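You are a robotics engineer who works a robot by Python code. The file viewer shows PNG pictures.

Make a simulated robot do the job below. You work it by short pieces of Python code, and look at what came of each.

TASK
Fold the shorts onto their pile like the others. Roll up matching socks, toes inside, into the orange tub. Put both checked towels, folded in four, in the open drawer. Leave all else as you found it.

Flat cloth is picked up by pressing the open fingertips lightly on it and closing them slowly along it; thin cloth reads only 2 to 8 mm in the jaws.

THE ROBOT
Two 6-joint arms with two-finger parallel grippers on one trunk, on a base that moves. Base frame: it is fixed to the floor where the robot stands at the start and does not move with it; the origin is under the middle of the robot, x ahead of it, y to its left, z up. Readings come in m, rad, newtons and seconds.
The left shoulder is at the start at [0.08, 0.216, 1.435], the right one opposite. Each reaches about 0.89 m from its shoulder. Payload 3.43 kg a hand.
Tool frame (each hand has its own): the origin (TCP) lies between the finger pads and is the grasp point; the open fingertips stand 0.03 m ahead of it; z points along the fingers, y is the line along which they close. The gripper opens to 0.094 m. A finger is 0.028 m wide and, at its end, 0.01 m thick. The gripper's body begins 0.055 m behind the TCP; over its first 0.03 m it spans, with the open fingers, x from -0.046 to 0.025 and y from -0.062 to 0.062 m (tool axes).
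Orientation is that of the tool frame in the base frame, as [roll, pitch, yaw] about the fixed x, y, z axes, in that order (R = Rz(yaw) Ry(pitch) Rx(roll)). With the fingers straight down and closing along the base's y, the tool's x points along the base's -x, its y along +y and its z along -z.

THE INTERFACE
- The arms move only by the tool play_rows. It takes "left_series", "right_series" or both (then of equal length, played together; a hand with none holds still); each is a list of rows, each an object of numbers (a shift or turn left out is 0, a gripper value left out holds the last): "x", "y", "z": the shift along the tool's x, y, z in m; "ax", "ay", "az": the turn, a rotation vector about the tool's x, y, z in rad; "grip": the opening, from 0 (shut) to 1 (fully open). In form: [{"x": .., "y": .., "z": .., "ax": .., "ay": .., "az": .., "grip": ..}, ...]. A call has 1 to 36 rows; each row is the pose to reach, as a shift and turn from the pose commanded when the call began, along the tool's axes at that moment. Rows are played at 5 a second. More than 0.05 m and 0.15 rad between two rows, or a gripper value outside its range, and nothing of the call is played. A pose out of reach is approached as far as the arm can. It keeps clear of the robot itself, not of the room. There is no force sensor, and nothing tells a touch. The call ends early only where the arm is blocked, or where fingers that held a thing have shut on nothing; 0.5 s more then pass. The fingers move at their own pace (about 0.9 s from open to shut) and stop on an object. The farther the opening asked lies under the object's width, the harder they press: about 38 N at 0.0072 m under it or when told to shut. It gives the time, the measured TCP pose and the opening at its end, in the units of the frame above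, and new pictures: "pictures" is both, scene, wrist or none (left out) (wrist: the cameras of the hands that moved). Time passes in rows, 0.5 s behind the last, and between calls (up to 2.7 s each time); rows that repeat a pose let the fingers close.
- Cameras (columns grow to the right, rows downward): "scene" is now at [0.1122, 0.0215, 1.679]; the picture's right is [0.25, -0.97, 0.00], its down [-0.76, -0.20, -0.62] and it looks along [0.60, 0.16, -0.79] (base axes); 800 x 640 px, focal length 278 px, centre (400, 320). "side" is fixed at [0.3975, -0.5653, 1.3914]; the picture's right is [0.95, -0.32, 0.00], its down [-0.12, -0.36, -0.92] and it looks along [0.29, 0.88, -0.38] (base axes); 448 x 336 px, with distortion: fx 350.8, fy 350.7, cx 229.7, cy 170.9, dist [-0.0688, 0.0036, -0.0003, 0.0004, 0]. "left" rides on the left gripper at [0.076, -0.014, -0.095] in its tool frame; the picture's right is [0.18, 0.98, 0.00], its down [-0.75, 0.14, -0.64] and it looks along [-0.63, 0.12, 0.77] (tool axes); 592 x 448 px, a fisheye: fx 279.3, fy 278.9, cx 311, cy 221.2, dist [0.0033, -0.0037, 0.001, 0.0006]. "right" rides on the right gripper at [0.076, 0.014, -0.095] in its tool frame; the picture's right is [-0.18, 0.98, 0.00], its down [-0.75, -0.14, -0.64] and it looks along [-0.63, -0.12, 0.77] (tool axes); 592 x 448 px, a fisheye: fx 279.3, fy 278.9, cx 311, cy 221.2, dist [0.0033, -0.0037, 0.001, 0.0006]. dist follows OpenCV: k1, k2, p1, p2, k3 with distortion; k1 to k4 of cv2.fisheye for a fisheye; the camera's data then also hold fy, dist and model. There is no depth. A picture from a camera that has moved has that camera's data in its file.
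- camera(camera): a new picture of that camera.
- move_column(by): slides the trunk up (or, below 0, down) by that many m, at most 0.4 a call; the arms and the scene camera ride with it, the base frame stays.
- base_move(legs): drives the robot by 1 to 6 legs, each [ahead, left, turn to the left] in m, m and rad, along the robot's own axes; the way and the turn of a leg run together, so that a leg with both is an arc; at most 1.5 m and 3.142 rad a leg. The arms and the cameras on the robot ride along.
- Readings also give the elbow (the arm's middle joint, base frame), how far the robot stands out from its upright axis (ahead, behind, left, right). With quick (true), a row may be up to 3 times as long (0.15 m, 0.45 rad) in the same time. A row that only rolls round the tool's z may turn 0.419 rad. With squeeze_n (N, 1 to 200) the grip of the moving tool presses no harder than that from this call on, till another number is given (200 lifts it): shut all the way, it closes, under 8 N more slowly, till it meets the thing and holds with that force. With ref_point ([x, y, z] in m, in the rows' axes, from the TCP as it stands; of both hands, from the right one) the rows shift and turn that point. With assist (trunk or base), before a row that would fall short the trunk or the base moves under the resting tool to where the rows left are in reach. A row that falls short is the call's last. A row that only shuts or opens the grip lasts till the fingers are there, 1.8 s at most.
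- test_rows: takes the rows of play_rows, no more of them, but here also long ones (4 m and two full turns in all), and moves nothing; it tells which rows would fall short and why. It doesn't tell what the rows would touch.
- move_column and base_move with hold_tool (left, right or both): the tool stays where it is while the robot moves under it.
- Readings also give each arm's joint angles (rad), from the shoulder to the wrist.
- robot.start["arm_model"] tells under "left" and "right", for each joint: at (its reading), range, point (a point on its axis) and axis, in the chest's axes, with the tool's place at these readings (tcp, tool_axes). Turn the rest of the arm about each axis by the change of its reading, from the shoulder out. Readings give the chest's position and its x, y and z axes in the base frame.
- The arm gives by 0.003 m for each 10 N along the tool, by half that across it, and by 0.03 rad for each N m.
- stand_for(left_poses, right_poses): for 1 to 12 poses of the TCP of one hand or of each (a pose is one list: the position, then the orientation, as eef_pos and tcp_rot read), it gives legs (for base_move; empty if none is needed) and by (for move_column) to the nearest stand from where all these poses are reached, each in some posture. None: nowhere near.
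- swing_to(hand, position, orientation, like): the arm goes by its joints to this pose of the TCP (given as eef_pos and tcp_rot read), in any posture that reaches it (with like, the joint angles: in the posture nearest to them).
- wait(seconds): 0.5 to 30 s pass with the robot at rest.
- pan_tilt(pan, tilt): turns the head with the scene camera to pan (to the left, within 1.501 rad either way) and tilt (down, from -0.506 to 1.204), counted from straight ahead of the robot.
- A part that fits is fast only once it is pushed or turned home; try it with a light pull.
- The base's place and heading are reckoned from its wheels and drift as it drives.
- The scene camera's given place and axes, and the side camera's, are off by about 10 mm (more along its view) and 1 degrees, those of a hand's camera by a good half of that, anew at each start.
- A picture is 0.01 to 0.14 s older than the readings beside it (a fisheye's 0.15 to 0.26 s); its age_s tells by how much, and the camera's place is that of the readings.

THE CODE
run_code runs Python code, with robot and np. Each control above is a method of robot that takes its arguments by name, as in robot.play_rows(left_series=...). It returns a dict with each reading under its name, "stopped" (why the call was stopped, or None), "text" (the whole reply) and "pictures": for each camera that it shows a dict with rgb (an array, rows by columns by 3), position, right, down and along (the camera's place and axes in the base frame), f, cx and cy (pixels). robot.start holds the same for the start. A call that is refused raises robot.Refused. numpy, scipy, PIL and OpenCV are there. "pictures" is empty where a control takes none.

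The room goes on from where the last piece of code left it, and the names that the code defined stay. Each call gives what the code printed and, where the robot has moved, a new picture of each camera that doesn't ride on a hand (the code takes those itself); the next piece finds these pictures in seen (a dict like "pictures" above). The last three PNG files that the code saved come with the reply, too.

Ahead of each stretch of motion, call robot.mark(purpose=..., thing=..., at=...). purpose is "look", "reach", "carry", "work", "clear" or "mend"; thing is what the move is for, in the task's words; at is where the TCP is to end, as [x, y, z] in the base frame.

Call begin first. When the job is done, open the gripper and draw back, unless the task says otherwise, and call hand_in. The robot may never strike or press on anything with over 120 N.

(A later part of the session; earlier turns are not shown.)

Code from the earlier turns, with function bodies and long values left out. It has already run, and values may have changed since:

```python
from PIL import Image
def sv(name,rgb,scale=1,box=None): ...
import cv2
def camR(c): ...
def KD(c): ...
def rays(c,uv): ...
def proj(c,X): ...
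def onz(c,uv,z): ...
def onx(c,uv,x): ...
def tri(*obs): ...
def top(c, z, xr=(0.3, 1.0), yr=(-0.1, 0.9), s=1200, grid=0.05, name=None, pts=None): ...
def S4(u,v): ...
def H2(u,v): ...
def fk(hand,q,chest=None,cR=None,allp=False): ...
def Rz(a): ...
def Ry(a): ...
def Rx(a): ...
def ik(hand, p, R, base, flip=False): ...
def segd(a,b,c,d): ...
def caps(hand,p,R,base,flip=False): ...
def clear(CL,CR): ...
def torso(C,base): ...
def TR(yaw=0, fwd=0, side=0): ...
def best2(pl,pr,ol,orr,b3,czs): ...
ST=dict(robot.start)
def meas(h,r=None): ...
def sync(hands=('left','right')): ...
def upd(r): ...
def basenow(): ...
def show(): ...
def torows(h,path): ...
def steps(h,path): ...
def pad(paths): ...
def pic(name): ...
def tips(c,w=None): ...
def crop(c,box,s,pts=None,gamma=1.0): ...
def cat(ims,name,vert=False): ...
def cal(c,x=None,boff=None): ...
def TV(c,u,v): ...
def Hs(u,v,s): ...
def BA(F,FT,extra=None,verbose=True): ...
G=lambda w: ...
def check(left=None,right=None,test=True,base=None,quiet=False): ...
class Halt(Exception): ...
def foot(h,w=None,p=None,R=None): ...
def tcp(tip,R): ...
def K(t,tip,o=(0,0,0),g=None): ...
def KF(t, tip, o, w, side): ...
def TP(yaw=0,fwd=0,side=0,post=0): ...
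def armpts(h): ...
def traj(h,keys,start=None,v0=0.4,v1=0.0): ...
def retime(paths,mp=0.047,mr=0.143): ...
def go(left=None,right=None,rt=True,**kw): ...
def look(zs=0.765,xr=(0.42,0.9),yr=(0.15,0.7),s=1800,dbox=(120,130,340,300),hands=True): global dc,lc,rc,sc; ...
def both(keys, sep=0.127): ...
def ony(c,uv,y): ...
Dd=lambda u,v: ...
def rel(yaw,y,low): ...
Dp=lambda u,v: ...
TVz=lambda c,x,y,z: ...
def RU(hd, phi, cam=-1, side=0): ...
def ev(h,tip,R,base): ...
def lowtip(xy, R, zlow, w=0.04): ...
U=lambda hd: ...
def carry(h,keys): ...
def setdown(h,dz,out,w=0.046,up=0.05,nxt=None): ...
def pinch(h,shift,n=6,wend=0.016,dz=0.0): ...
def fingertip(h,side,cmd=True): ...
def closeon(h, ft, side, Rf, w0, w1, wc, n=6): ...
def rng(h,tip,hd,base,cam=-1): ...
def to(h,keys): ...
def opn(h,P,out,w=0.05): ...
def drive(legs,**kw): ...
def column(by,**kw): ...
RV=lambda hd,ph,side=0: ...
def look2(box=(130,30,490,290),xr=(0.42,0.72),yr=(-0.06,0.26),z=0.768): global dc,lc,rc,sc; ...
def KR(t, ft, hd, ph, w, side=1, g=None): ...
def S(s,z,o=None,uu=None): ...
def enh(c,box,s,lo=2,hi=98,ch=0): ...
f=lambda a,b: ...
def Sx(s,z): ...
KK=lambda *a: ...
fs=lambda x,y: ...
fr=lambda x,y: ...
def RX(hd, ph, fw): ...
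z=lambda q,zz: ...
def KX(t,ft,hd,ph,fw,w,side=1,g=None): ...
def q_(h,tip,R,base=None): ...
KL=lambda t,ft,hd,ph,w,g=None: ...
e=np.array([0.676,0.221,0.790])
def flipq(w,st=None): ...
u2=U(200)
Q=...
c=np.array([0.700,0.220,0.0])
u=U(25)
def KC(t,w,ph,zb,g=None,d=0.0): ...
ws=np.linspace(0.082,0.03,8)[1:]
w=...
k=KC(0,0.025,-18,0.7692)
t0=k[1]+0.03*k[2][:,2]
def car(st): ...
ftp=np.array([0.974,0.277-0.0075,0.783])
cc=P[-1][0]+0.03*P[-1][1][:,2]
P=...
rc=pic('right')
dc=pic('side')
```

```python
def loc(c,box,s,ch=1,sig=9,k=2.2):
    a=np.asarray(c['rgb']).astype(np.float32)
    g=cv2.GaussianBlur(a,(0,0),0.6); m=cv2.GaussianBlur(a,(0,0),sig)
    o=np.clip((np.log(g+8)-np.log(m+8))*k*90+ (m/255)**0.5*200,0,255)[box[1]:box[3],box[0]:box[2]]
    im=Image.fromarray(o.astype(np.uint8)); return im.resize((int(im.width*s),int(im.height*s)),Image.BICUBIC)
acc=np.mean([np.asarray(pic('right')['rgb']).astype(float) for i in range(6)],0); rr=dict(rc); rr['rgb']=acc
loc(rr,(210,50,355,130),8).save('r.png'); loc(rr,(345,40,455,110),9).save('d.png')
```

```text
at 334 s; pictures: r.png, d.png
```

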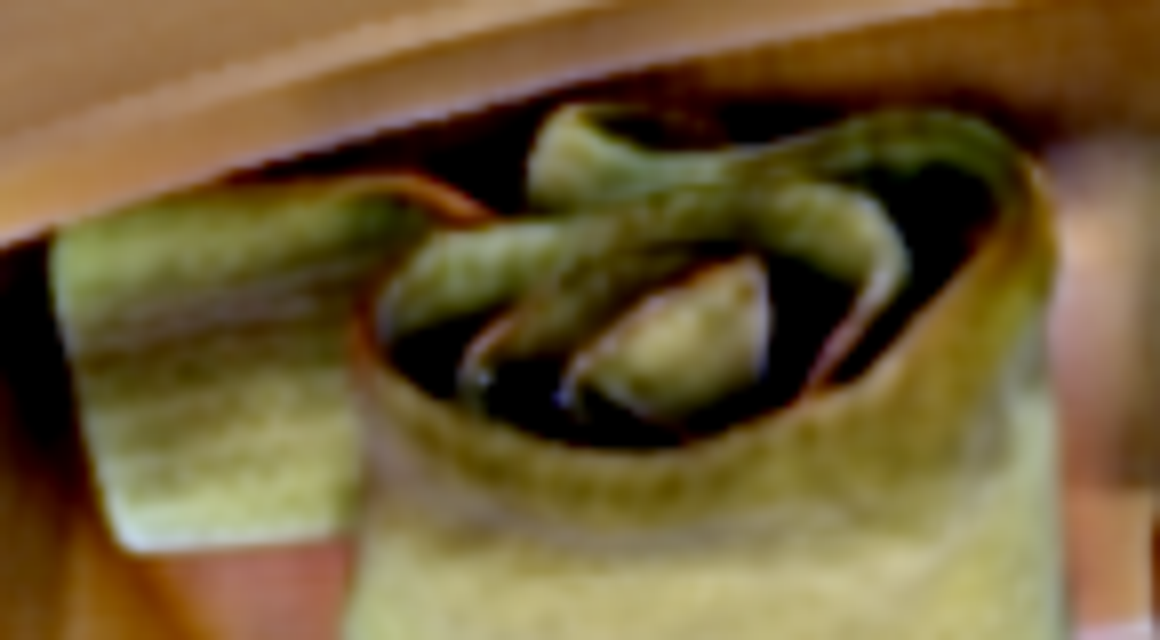

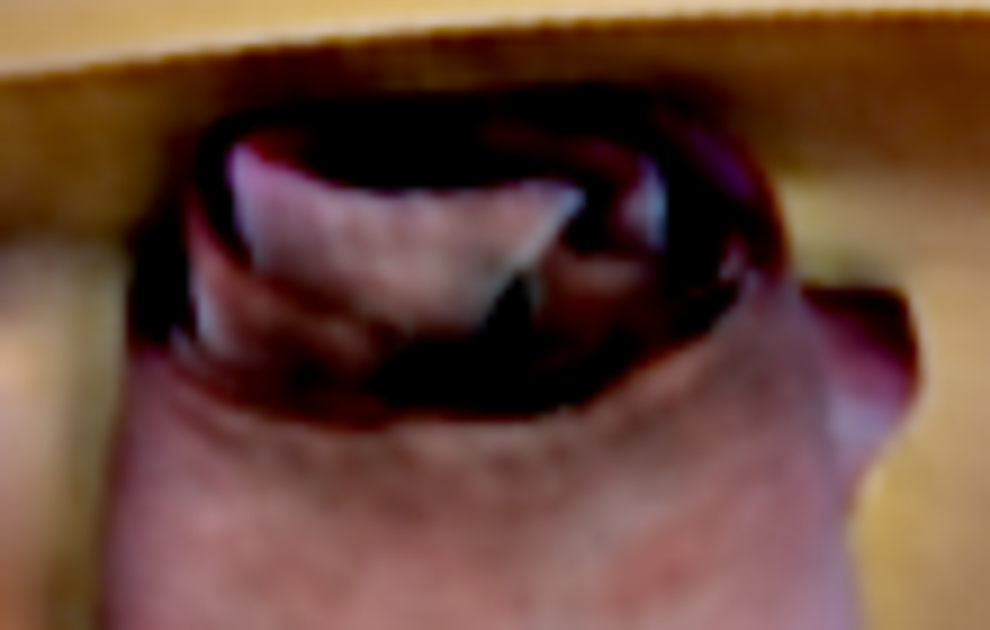

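```python
KY=lambda t,ft,ph,w,fw=33,g=None: KX(t,ft,90,ph,fw,w,side=-1,g=g)
ft=np.array([0.969,0.314,0.7785])
P=traj('right',[KY(3,(0.94,0.315,0.865),6,0.031),KY(8,(0.964,0.326,0.822),14,0.031),KY(13,(0.969,0.326,0.7815),18,0.031),KY(16,(0.969,0.318,0.7795),8,0.031),KY(19,ft,-8,0.031)])
P+=closeon('right',ft,-1,lambda f:RX(90,-8-5*f*f,33),0.031,0.018,0.010,n=3)
robot.mark(purpose='mend',thing='yellow socks',at=list(P[-1][0]))
go(None,P,squeeze_n=12)
w=ST['right_gripper_width']; assert w>0.004
Q=traj('right',[KY(4,(0.967,0.308,0.815),-6,w,35,0),KY(10,(0.960,0.283,0.872),0,w,41,0)])
go(None,Q)
rc=pic('right'); dc=pic('side'); sc=pic('scene')
crop(rc,(110,0,510,320),2.8,None,0.7).save('r.png')
crop(dc,(250,160,360,260),9,None,0.7).save('d.png')
```

```text
rows 24 {'right': (0.0105, 0.119)} arms/torso/joint margin/short [0.18  0.156 0.655 0.   ]
every row is in reach
t 340.3 stopped None base [0.2088, 0.4762, -0.002] chest z 1.3203
  left [0.7352 0.6001 1.0754] err mm [ 0.6  0.1 -0.5] rot err [ 0.    -0.001  0.002] w 0.0413 q [-0.337, 0.068, 0.0, 2.389, -0.286, -1.475, -1.36]
  right [0.9527 0.3275 0.803 ] err mm [0.  1.  1.6] rot err [-0.002 -0.001  0.002] w 0.0035 q [-0.18, 0.677, 0.0, 0.723, -0.375, -0.883, 0.276]
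wall 84.9
Traceback (most recent call last):
  File "code106", line 7, in <module>
    w=ST['right_gripper_width']; assert w>0.004
                                        ^^^^^^^
AssertionError
at 340 s; pictures: scene, side
```

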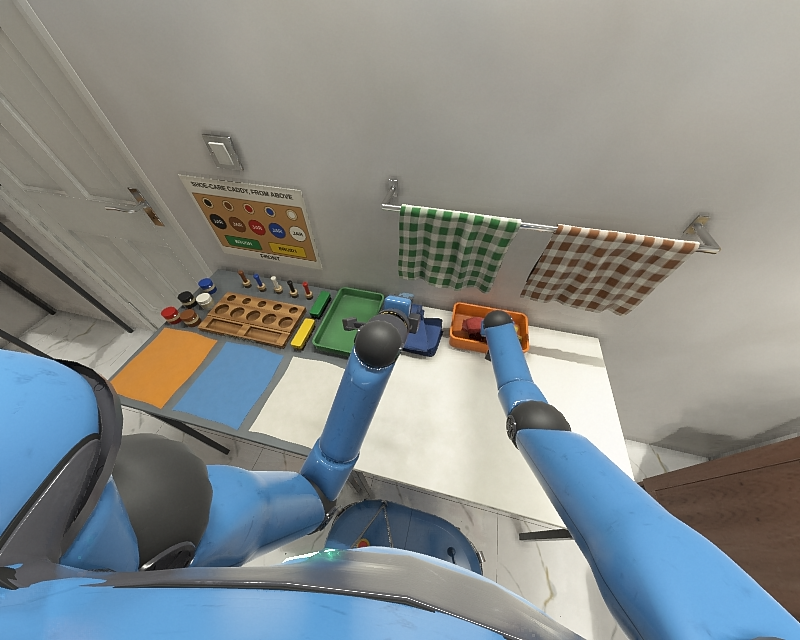

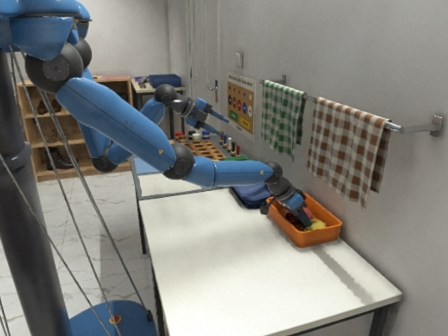

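```python
rc=pic('right'); dc=pic('side'); sc=pic('scene'); lc=pic('left')
crop(rc,(160,100,460,330),3.6,None,0.6).save('r.png')
crop(dc,(250,160,360,260),9,None,0.7).save('d.png')
crop(lc,(0,0,592,448),1.9,None,0.7).save('t1.png')
```

```text
at 340 s; pictures: r.png, d.png, t1.png
```

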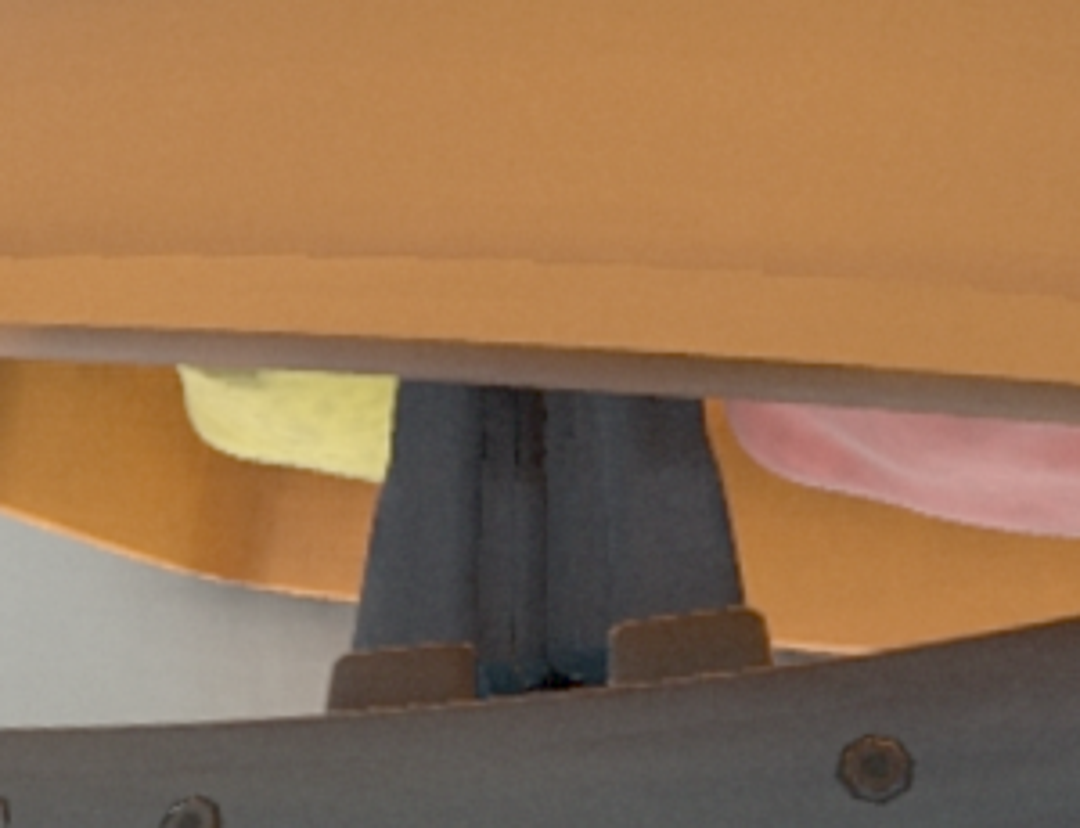

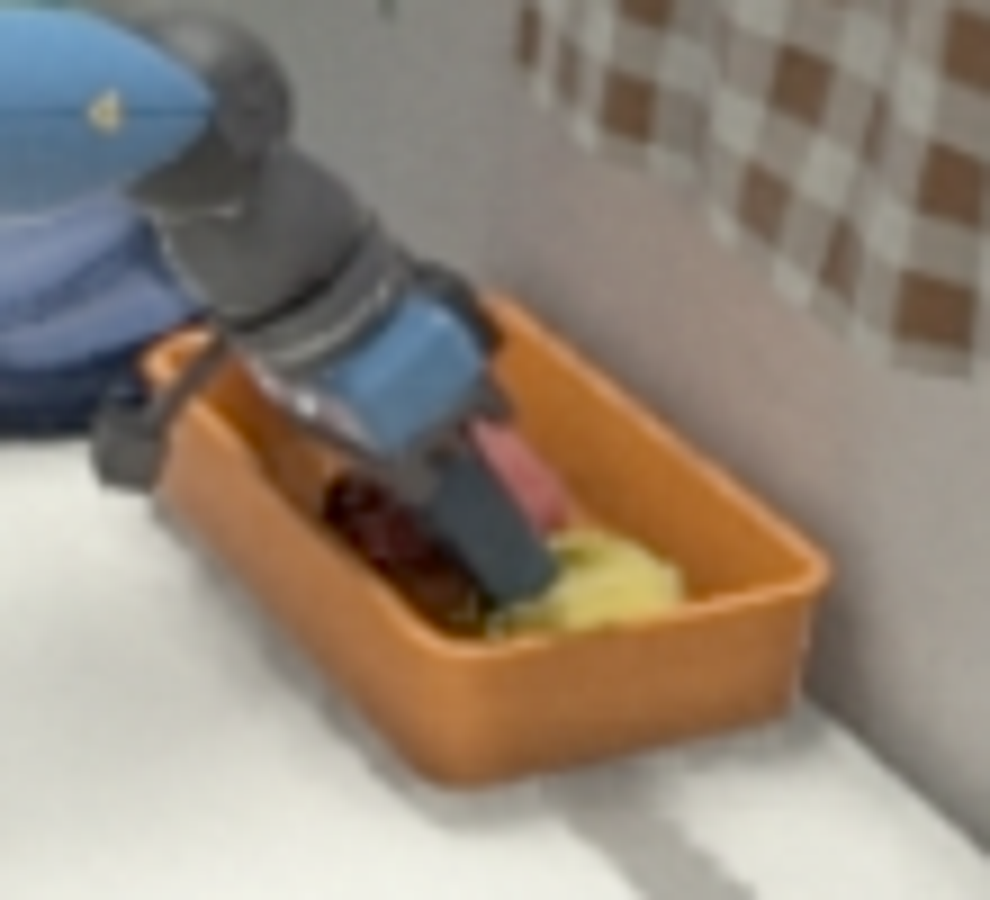

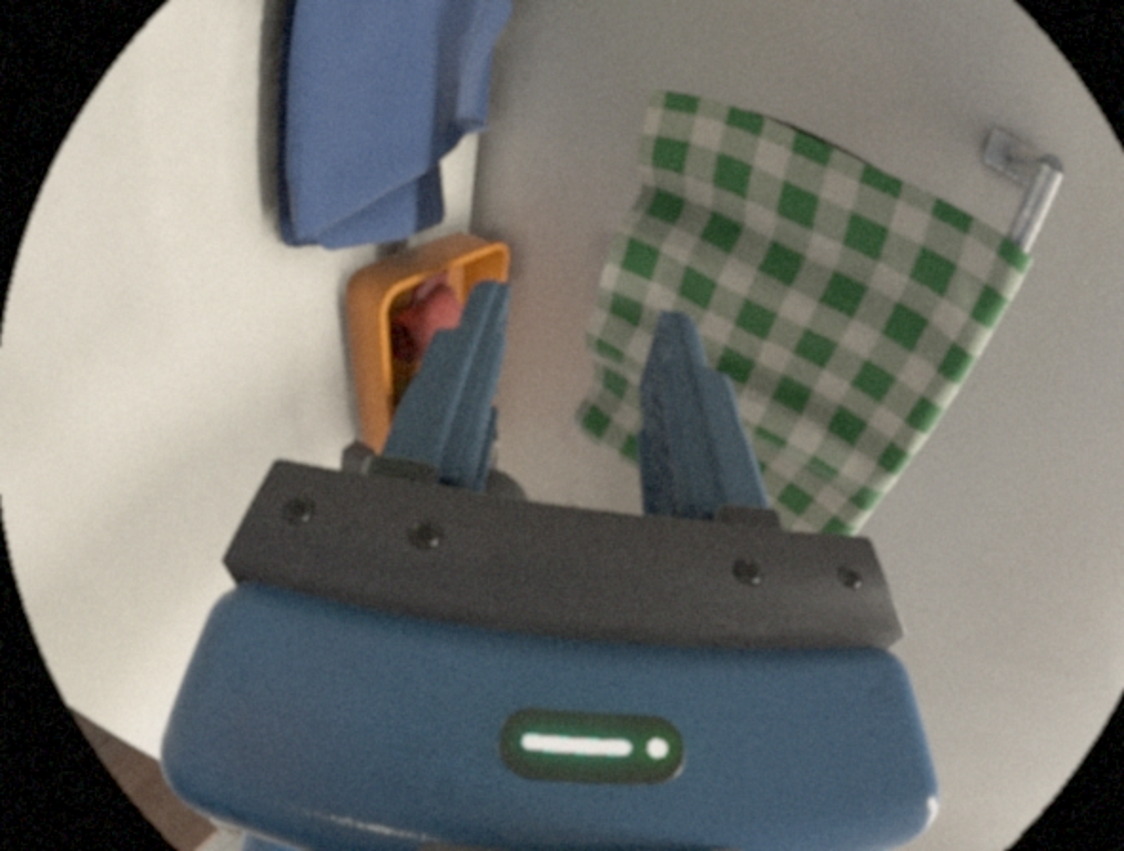

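```python
bt=np.array([0.969,0.322,0.7775])
P=[KX(0,bt+[0,0.004,0.001],90,-12,33,0.008,side=1,g=G(0.02))[1:],KX(0,bt+[0,0.010,0.003],90,-8,33,0.016,side=1,g=G(0.022))[1:]]
P+=traj('right',[K(4,(0.958,0.322,0.81),RX(90,-3,33),G(0.03)),K(9,(0.935,0.315,0.862),RX(90,0,30),G(0.045))],start=P[-1])
go(None,P)
rc=pic('right'); dc=pic('side'); sc=pic('scene')
acc=np.mean([np.asarray(pic('right')['rgb']).astype(float) for i in range(5)],0); rr=dict(rc); rr['rgb']=acc
crop(rr,(150,20,480,270),3.4,None,0.6).save('r.png')
crop(dc,(250,170,360,260),9,None,0.7).save('d.png')
top(cal(rc),0.775,(0.86,1.06),(0.20,0.50),s=3000,name='t1.png',grid=0.02,pts=foot('right'));
```

```text
rows 11 {'right': (0.0151, 0.07)} arms/torso/joint margin/short [0.184 0.166 0.688 0.   ]
every row is in reach
t 343.2 stopped None base [0.2088, 0.4762, -0.002] chest z 1.3203
  left [0.7355 0.5999 1.0753] err mm [ 0.9 -0.1 -0.6] rot err [ 0.    -0.     0.001] w 0.0413 q [-0.337, 0.068, 0.0, 2.389, -0.286, -1.475, -1.36]
  right [0.9203 0.3157 0.8886] err mm [0.3 0.7 0.6] rot err [-0.003  0.002  0.002] w 0.0455 q [-0.094, 0.531, 0.0, 1.281, -0.051, -1.292, 0.094]
wall 20.5
at 343 s; pictures: scene, side, r.png, d.png, t1.png
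```

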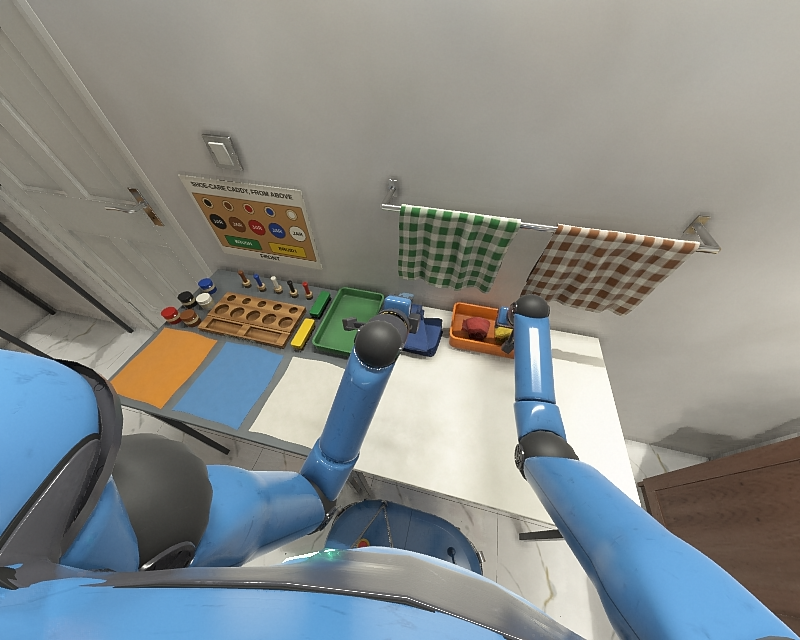

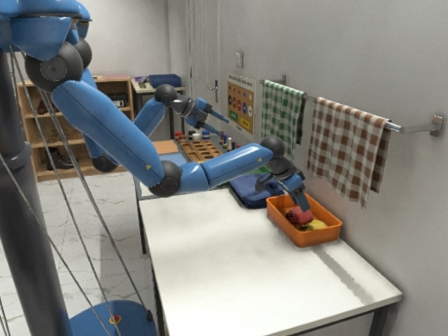

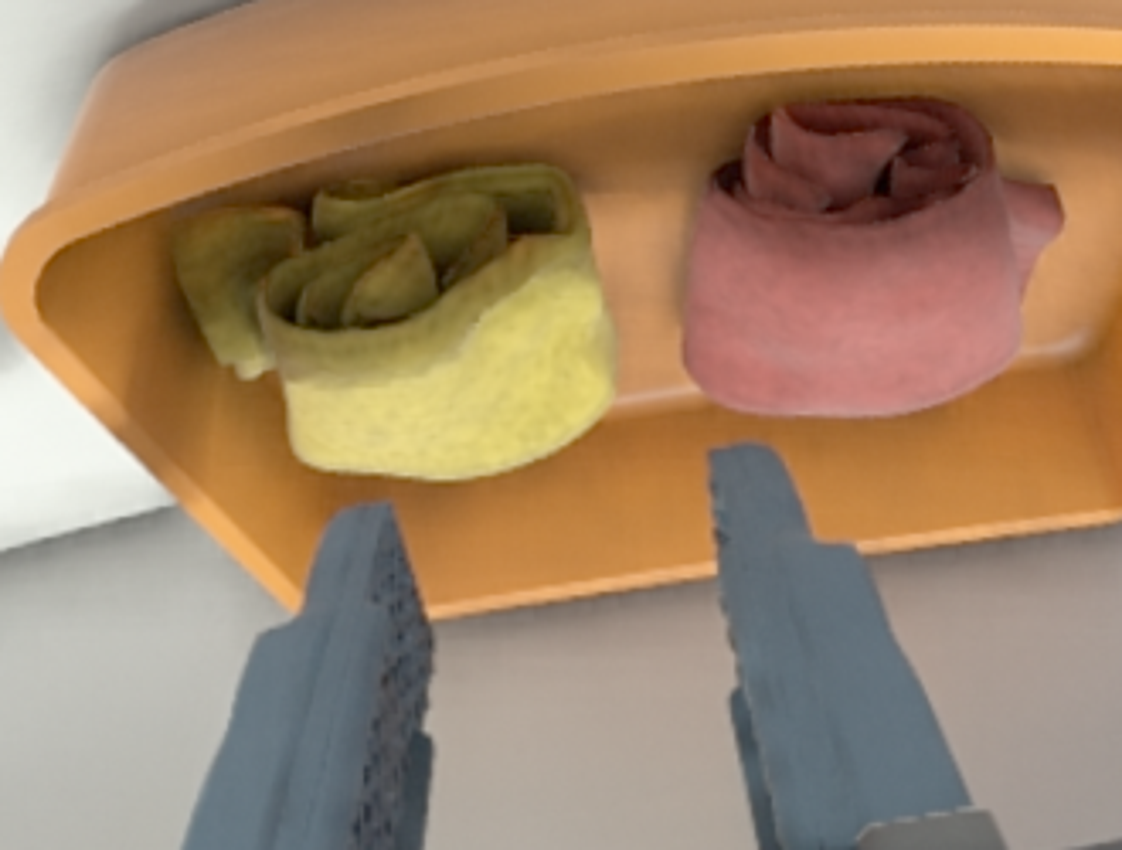

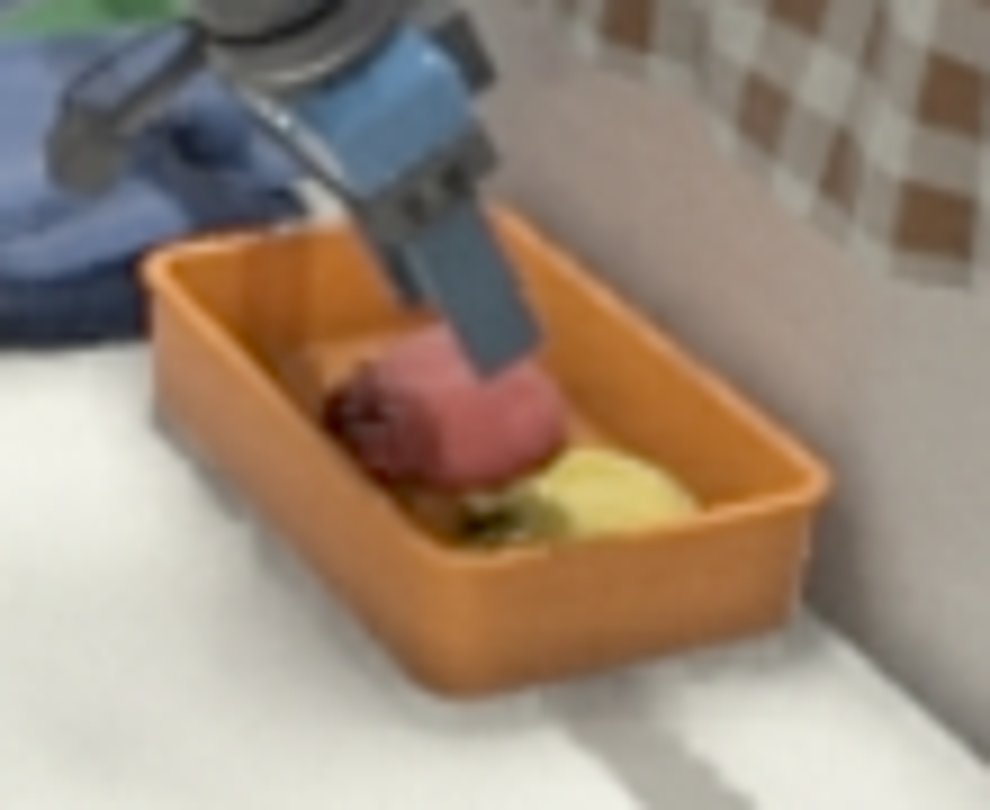

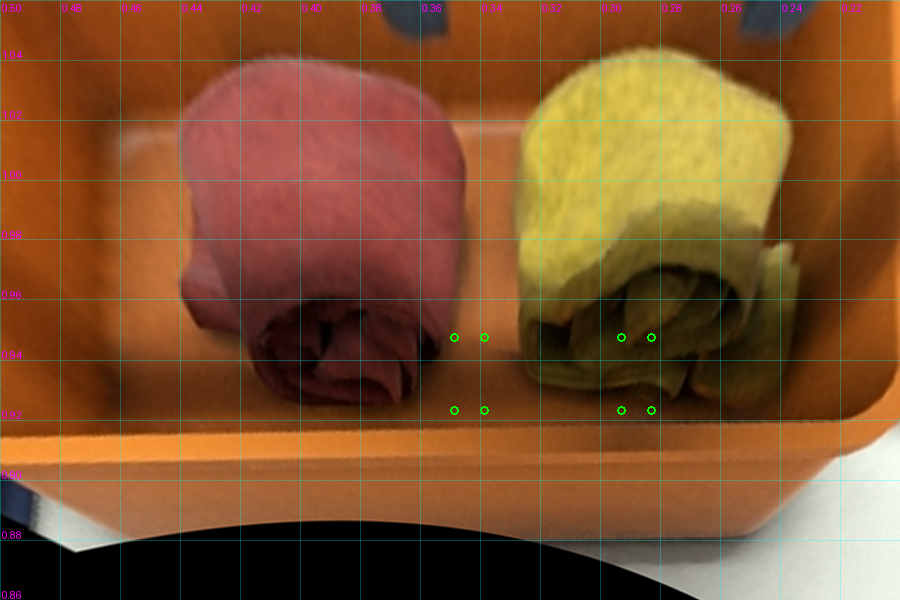

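```python
loc(rr,(195,55,340,140),8,k=1.5).save('r.png'); loc(rr,(345,40,470,110),9,k=1.5).save('d.png')
crop(rr,(195,55,340,140),8,None,0.45).save('t1.png')
```

```text
at 343 s; pictures: r.png, d.png, t1.png
```

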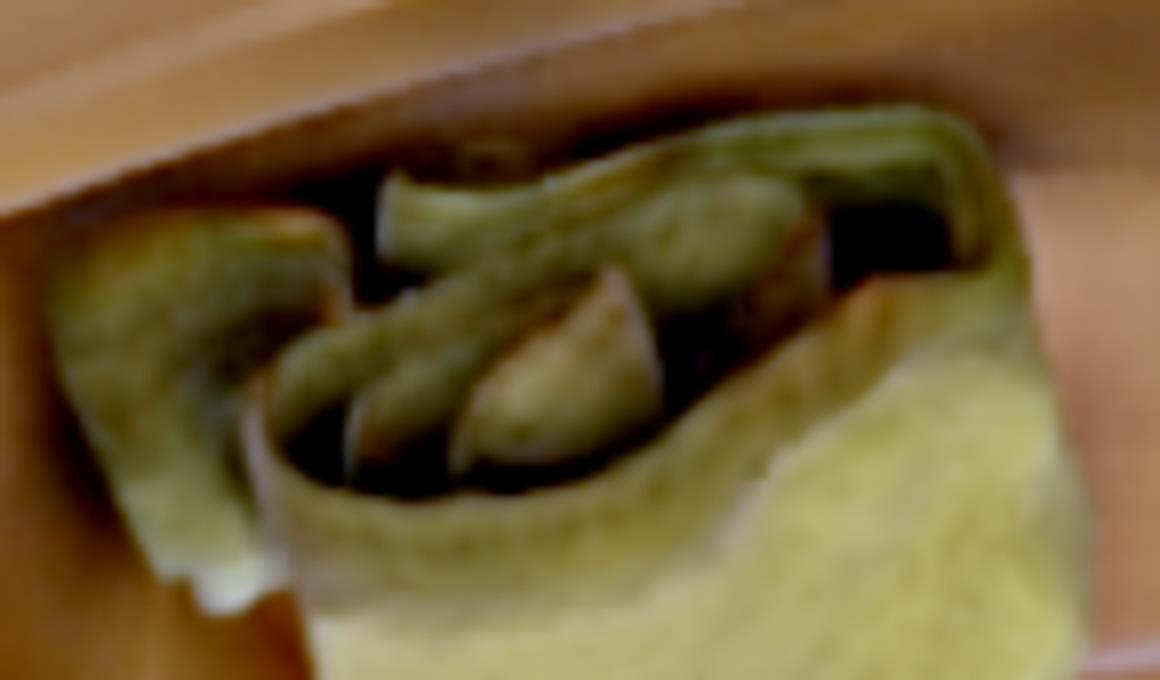

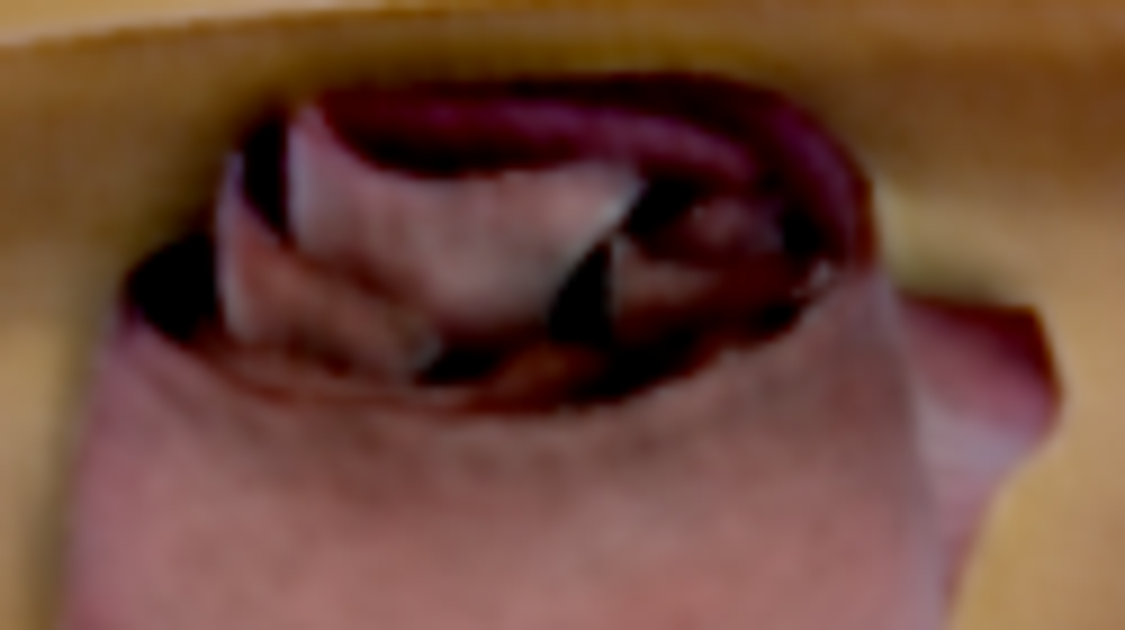

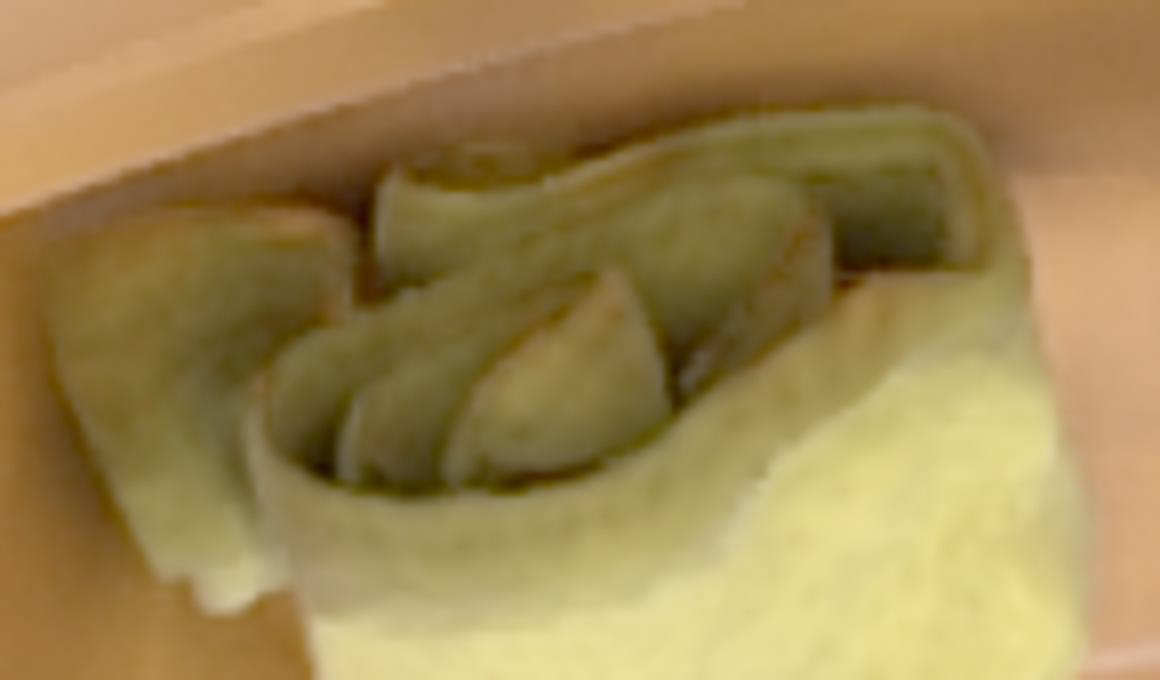

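```python
ft=np.array([0.971,0.2915,0.7795])
P=traj('right',[KY(2,(0.945,0.292,0.85),-1,0.037),KY(6,(0.966,0.2915,0.815),-5,0.037),KY(11,ft,-9,0.037)])
P+=closeon('right',ft,-1,lambda f:RX(90,-9-6*f*f,33),0.037,0.02,0.012,n=4)
robot.mark(purpose='mend',thing='yellow socks',at=list(P[-1][0]))
go(None,P,squeeze_n=12)
w=ST['right_gripper_width']; assert w>0.006
Q=traj('right',[KY(4,(0.969,0.285,0.815),-8,w,35,0),KY(9,(0.964,0.266,0.862),0,w,40,0)])
go(None,Q)
rc=pic('right'); dc=pic('side'); sc=pic('scene')
crop(rc,(110,0,510,320),2.8,None,0.6).save('r.png')
crop(dc,(250,160,360,260),9,None,0.7).save('d.png')
```

```text
rows 17 {'right': (0.0114, 0.046)} arms/torso/joint margin/short [0.191 0.164 0.653 0.   ]
every row is in reach
t 348.0 stopped None base [0.2088, 0.4762, -0.002] chest z 1.3204
  left [0.7349 0.6001 1.0756] err mm [ 0.3  0.1 -0.3] rot err [ 0.    -0.001  0.002] w 0.0413 q [-0.337, 0.068, 0.0, 2.389, -0.286, -1.475, -1.36]
  right [0.9552 0.307  0.8046] err mm [0.5 1.3 2.9] rot err [-0.002 -0.006  0.001] w 0.0063 q [-0.154, 0.675, 0.0, 0.723, -0.403, -0.878, 0.257]
wall 48.5
rows 9 {'right': (0.0136, 0.043)} arms/torso/joint margin/short [0.197 0.169 0.718 0.   ]
every row is in reach
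t 350.0 stopped None base [0.2088, 0.4762, -0.002] chest z 1.3203
  left [0.7355 0.5999 1.0753] err mm [ 0.9 -0.1 -0.6] rot err [ 0.    -0.     0.002] w 0.0413 q [-0.337, 0.068, 0.0, 2.389, -0.286, -1.475, -1.36]
  right [0.945  0.2701 0.886 ] err mm [0.3 1.  1. ] rot err [-0.004 -0.002  0.003] w 0.006 q [-0.009, 0.499, 0.0, 1.258, -0.01, -1.059, 0.009]
wall 33.1
at 350 s; pictures: scene, side, r.png, d.png
```

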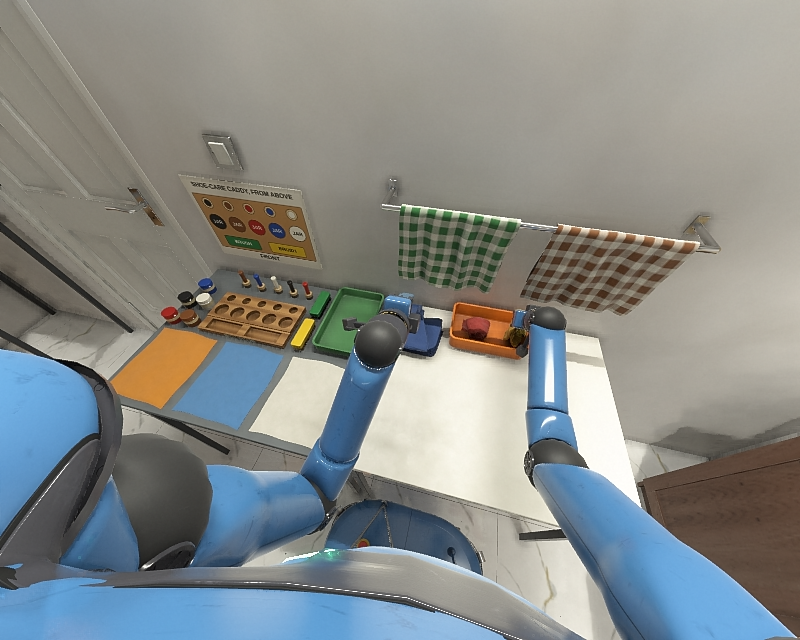

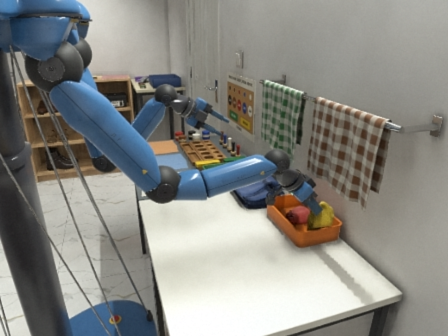

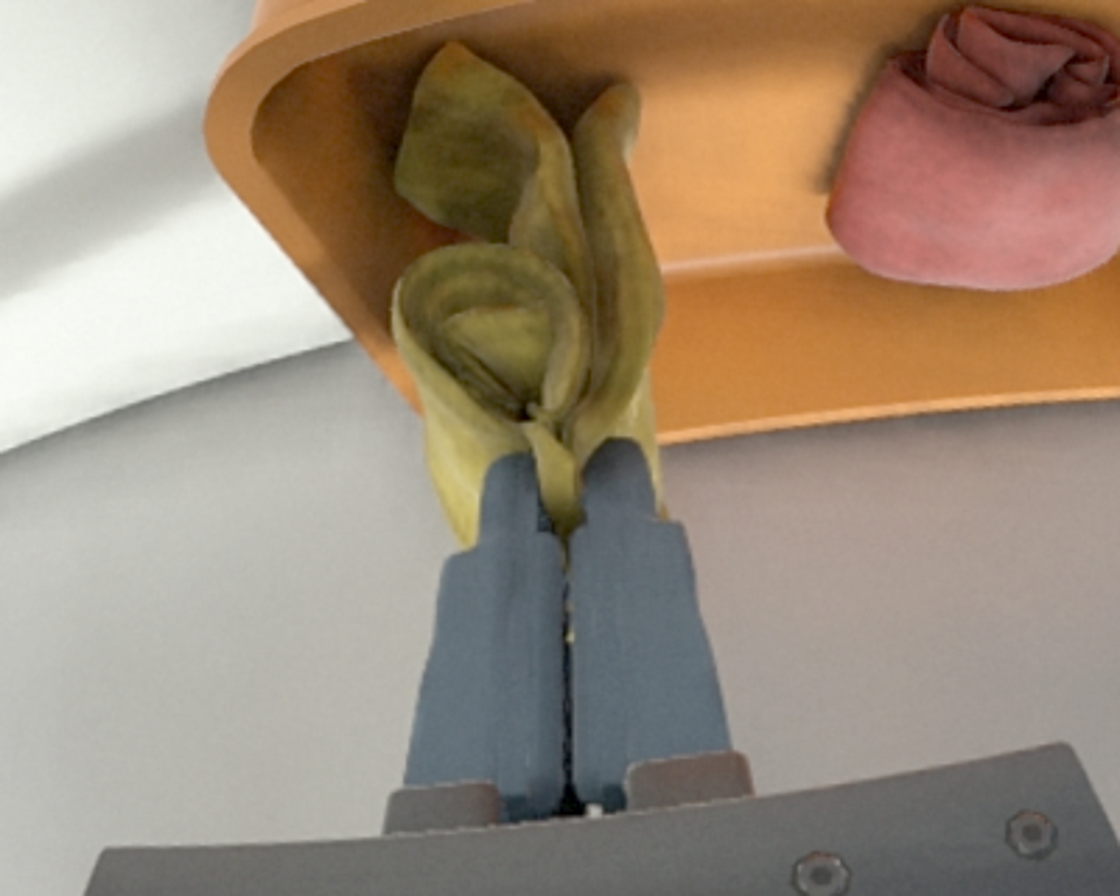

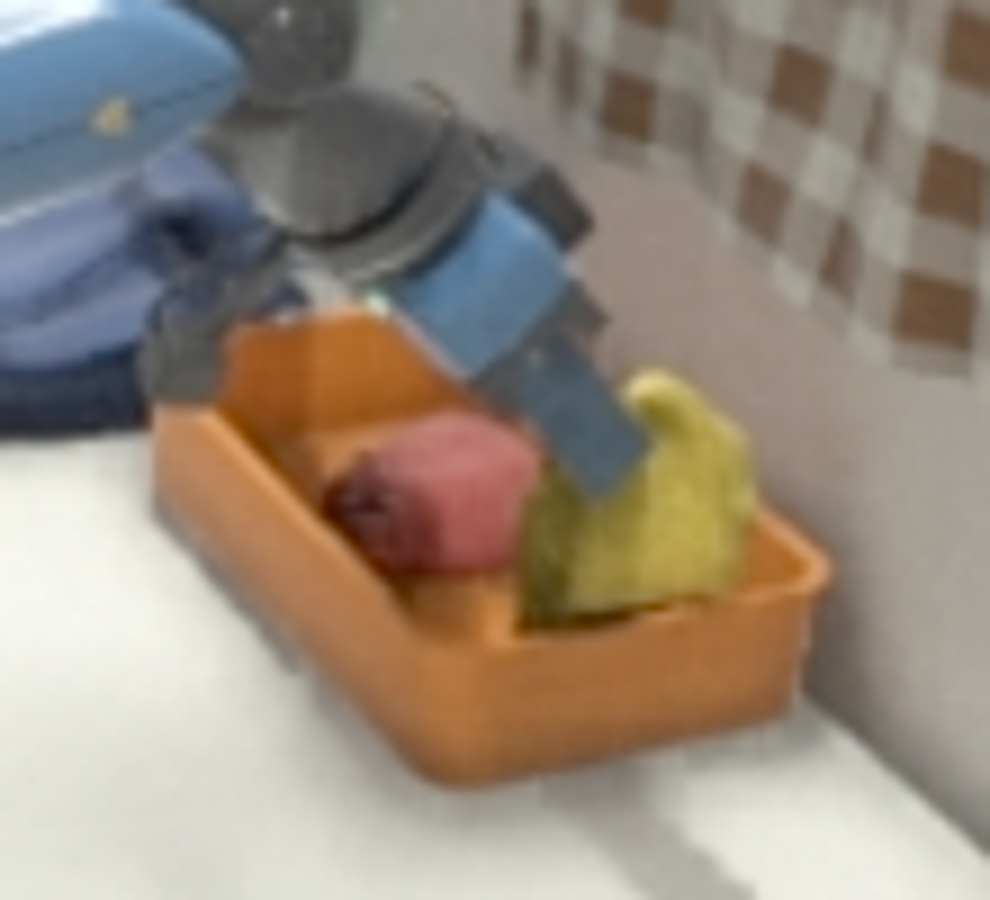

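```python
cr=cal(rc)
for nm,(a,b) in dict(Tend=(622,85),Lend=(455,45),core_bot=(480,243),core_front=(395,300),Tmid=(655,290)).items():
    uv=(a/2.8+110,b/2.8); print(nm,[np.round(onx(cr,[uv],x)[0],3) for x in (0.925,0.935,0.945)])
crop(rc,(230,0,370,130),7,None,0.45).save('r.png')
crop(sc,(480,300,560,370),12,None,0.6).save('d.png')
```

```text
Tend [array([0.925, 0.291, 0.799]), array([0.935, 0.292, 0.788]), array([0.945, 0.293, 0.777])]
Lend [array([0.925, 0.263, 0.778]), array([0.935, 0.26 , 0.765]), array([0.945, 0.258, 0.751])]
core_bot [array([0.925, 0.264, 0.83 ]), array([0.935, 0.262, 0.822]), array([0.945, 0.261, 0.814])]
core_front [array([0.925, 0.25 , 0.837]), array([0.935, 0.247, 0.83 ]), array([0.945, 0.244, 0.823])]
Tmid [array([0.925, 0.289, 0.844]), array([0.935, 0.29 , 0.837]), array([0.945, 0.29 , 0.831])]
at 350 s; pictures: r.png, d.png
```

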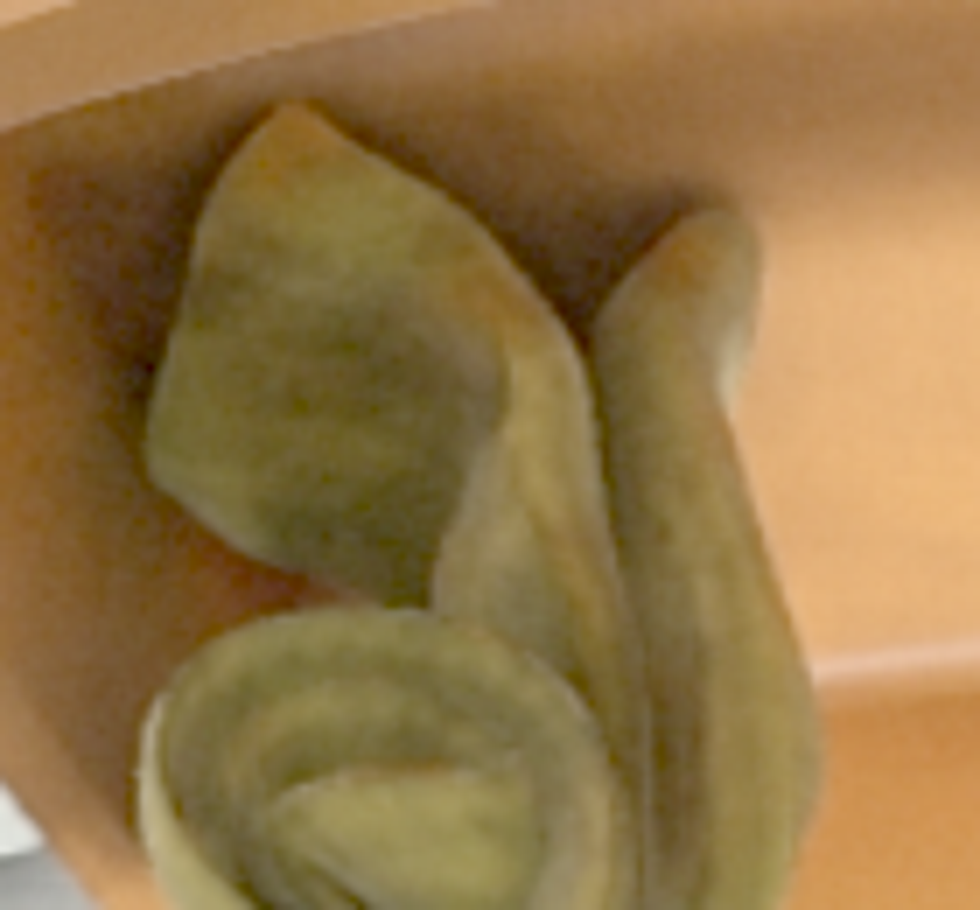

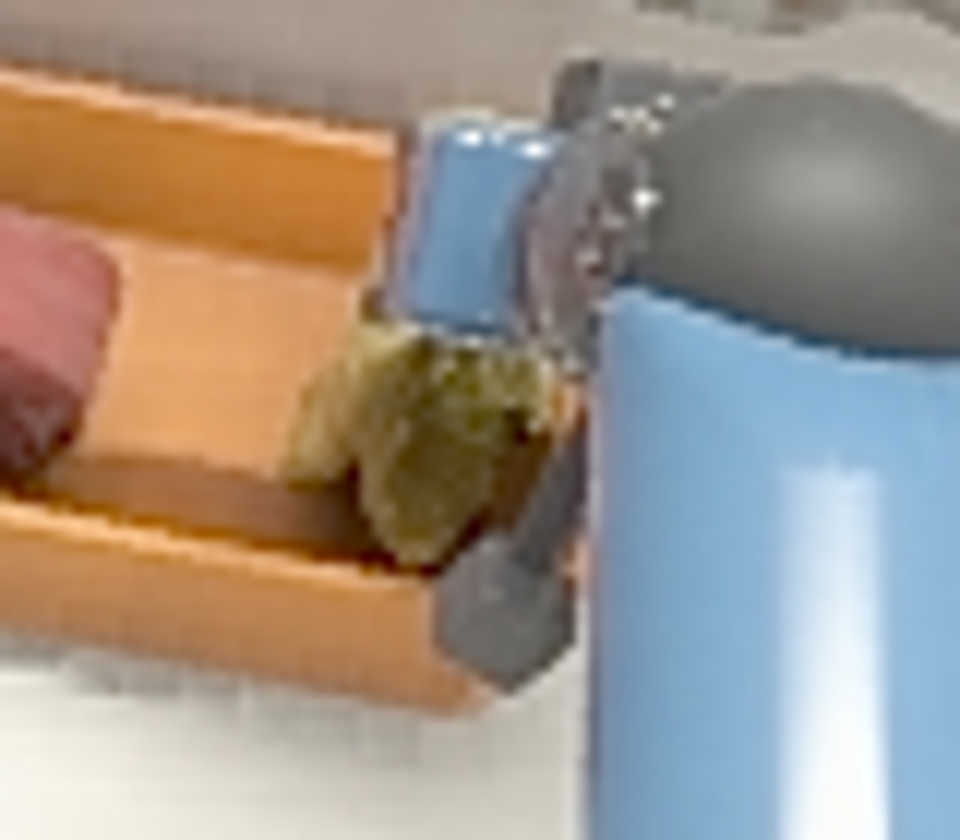

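```python
Q=traj('right',[KY(4,(0.958,0.268,0.882),4,w,42,0)])
go(None,Q)
rc=pic('right'); dc=pic('side'); sc=pic('scene')
crop(rc,(180,0,440,240),4,None,0.5).save('r.png')
crop(dc,(250,160,360,260),9,None,0.7).save('d.png')
crop(sc,(480,290,570,370),11,None,0.6).save('t1.png')
```

```text
rows 4 {'right': (0.007, 0.026)} arms/torso/joint margin/short [0.242 0.162 0.921 0.   ]
every row is in reach
t 351.7 stopped None base [0.2088, 0.4762, -0.002] chest z 1.3203
  left [0.7355 0.6    1.0753] err mm [ 0.9  0.  -0.6] rot err [ 0.    -0.     0.002] w 0.0413 q [-0.337, 0.068, 0.0, 2.389, -0.286, -1.475, -1.36]
  right [0.9384 0.2704 0.9053] err mm [0.5 0.8 0.8] rot err [-0.004  0.001  0.004] w 0.0065 q [0.01, 0.469, 0.0, 1.356, 0.065, -1.094, 0.005]
wall 17.3
at 352 s; pictures: scene, side, r.png, d.png, t1.png
```

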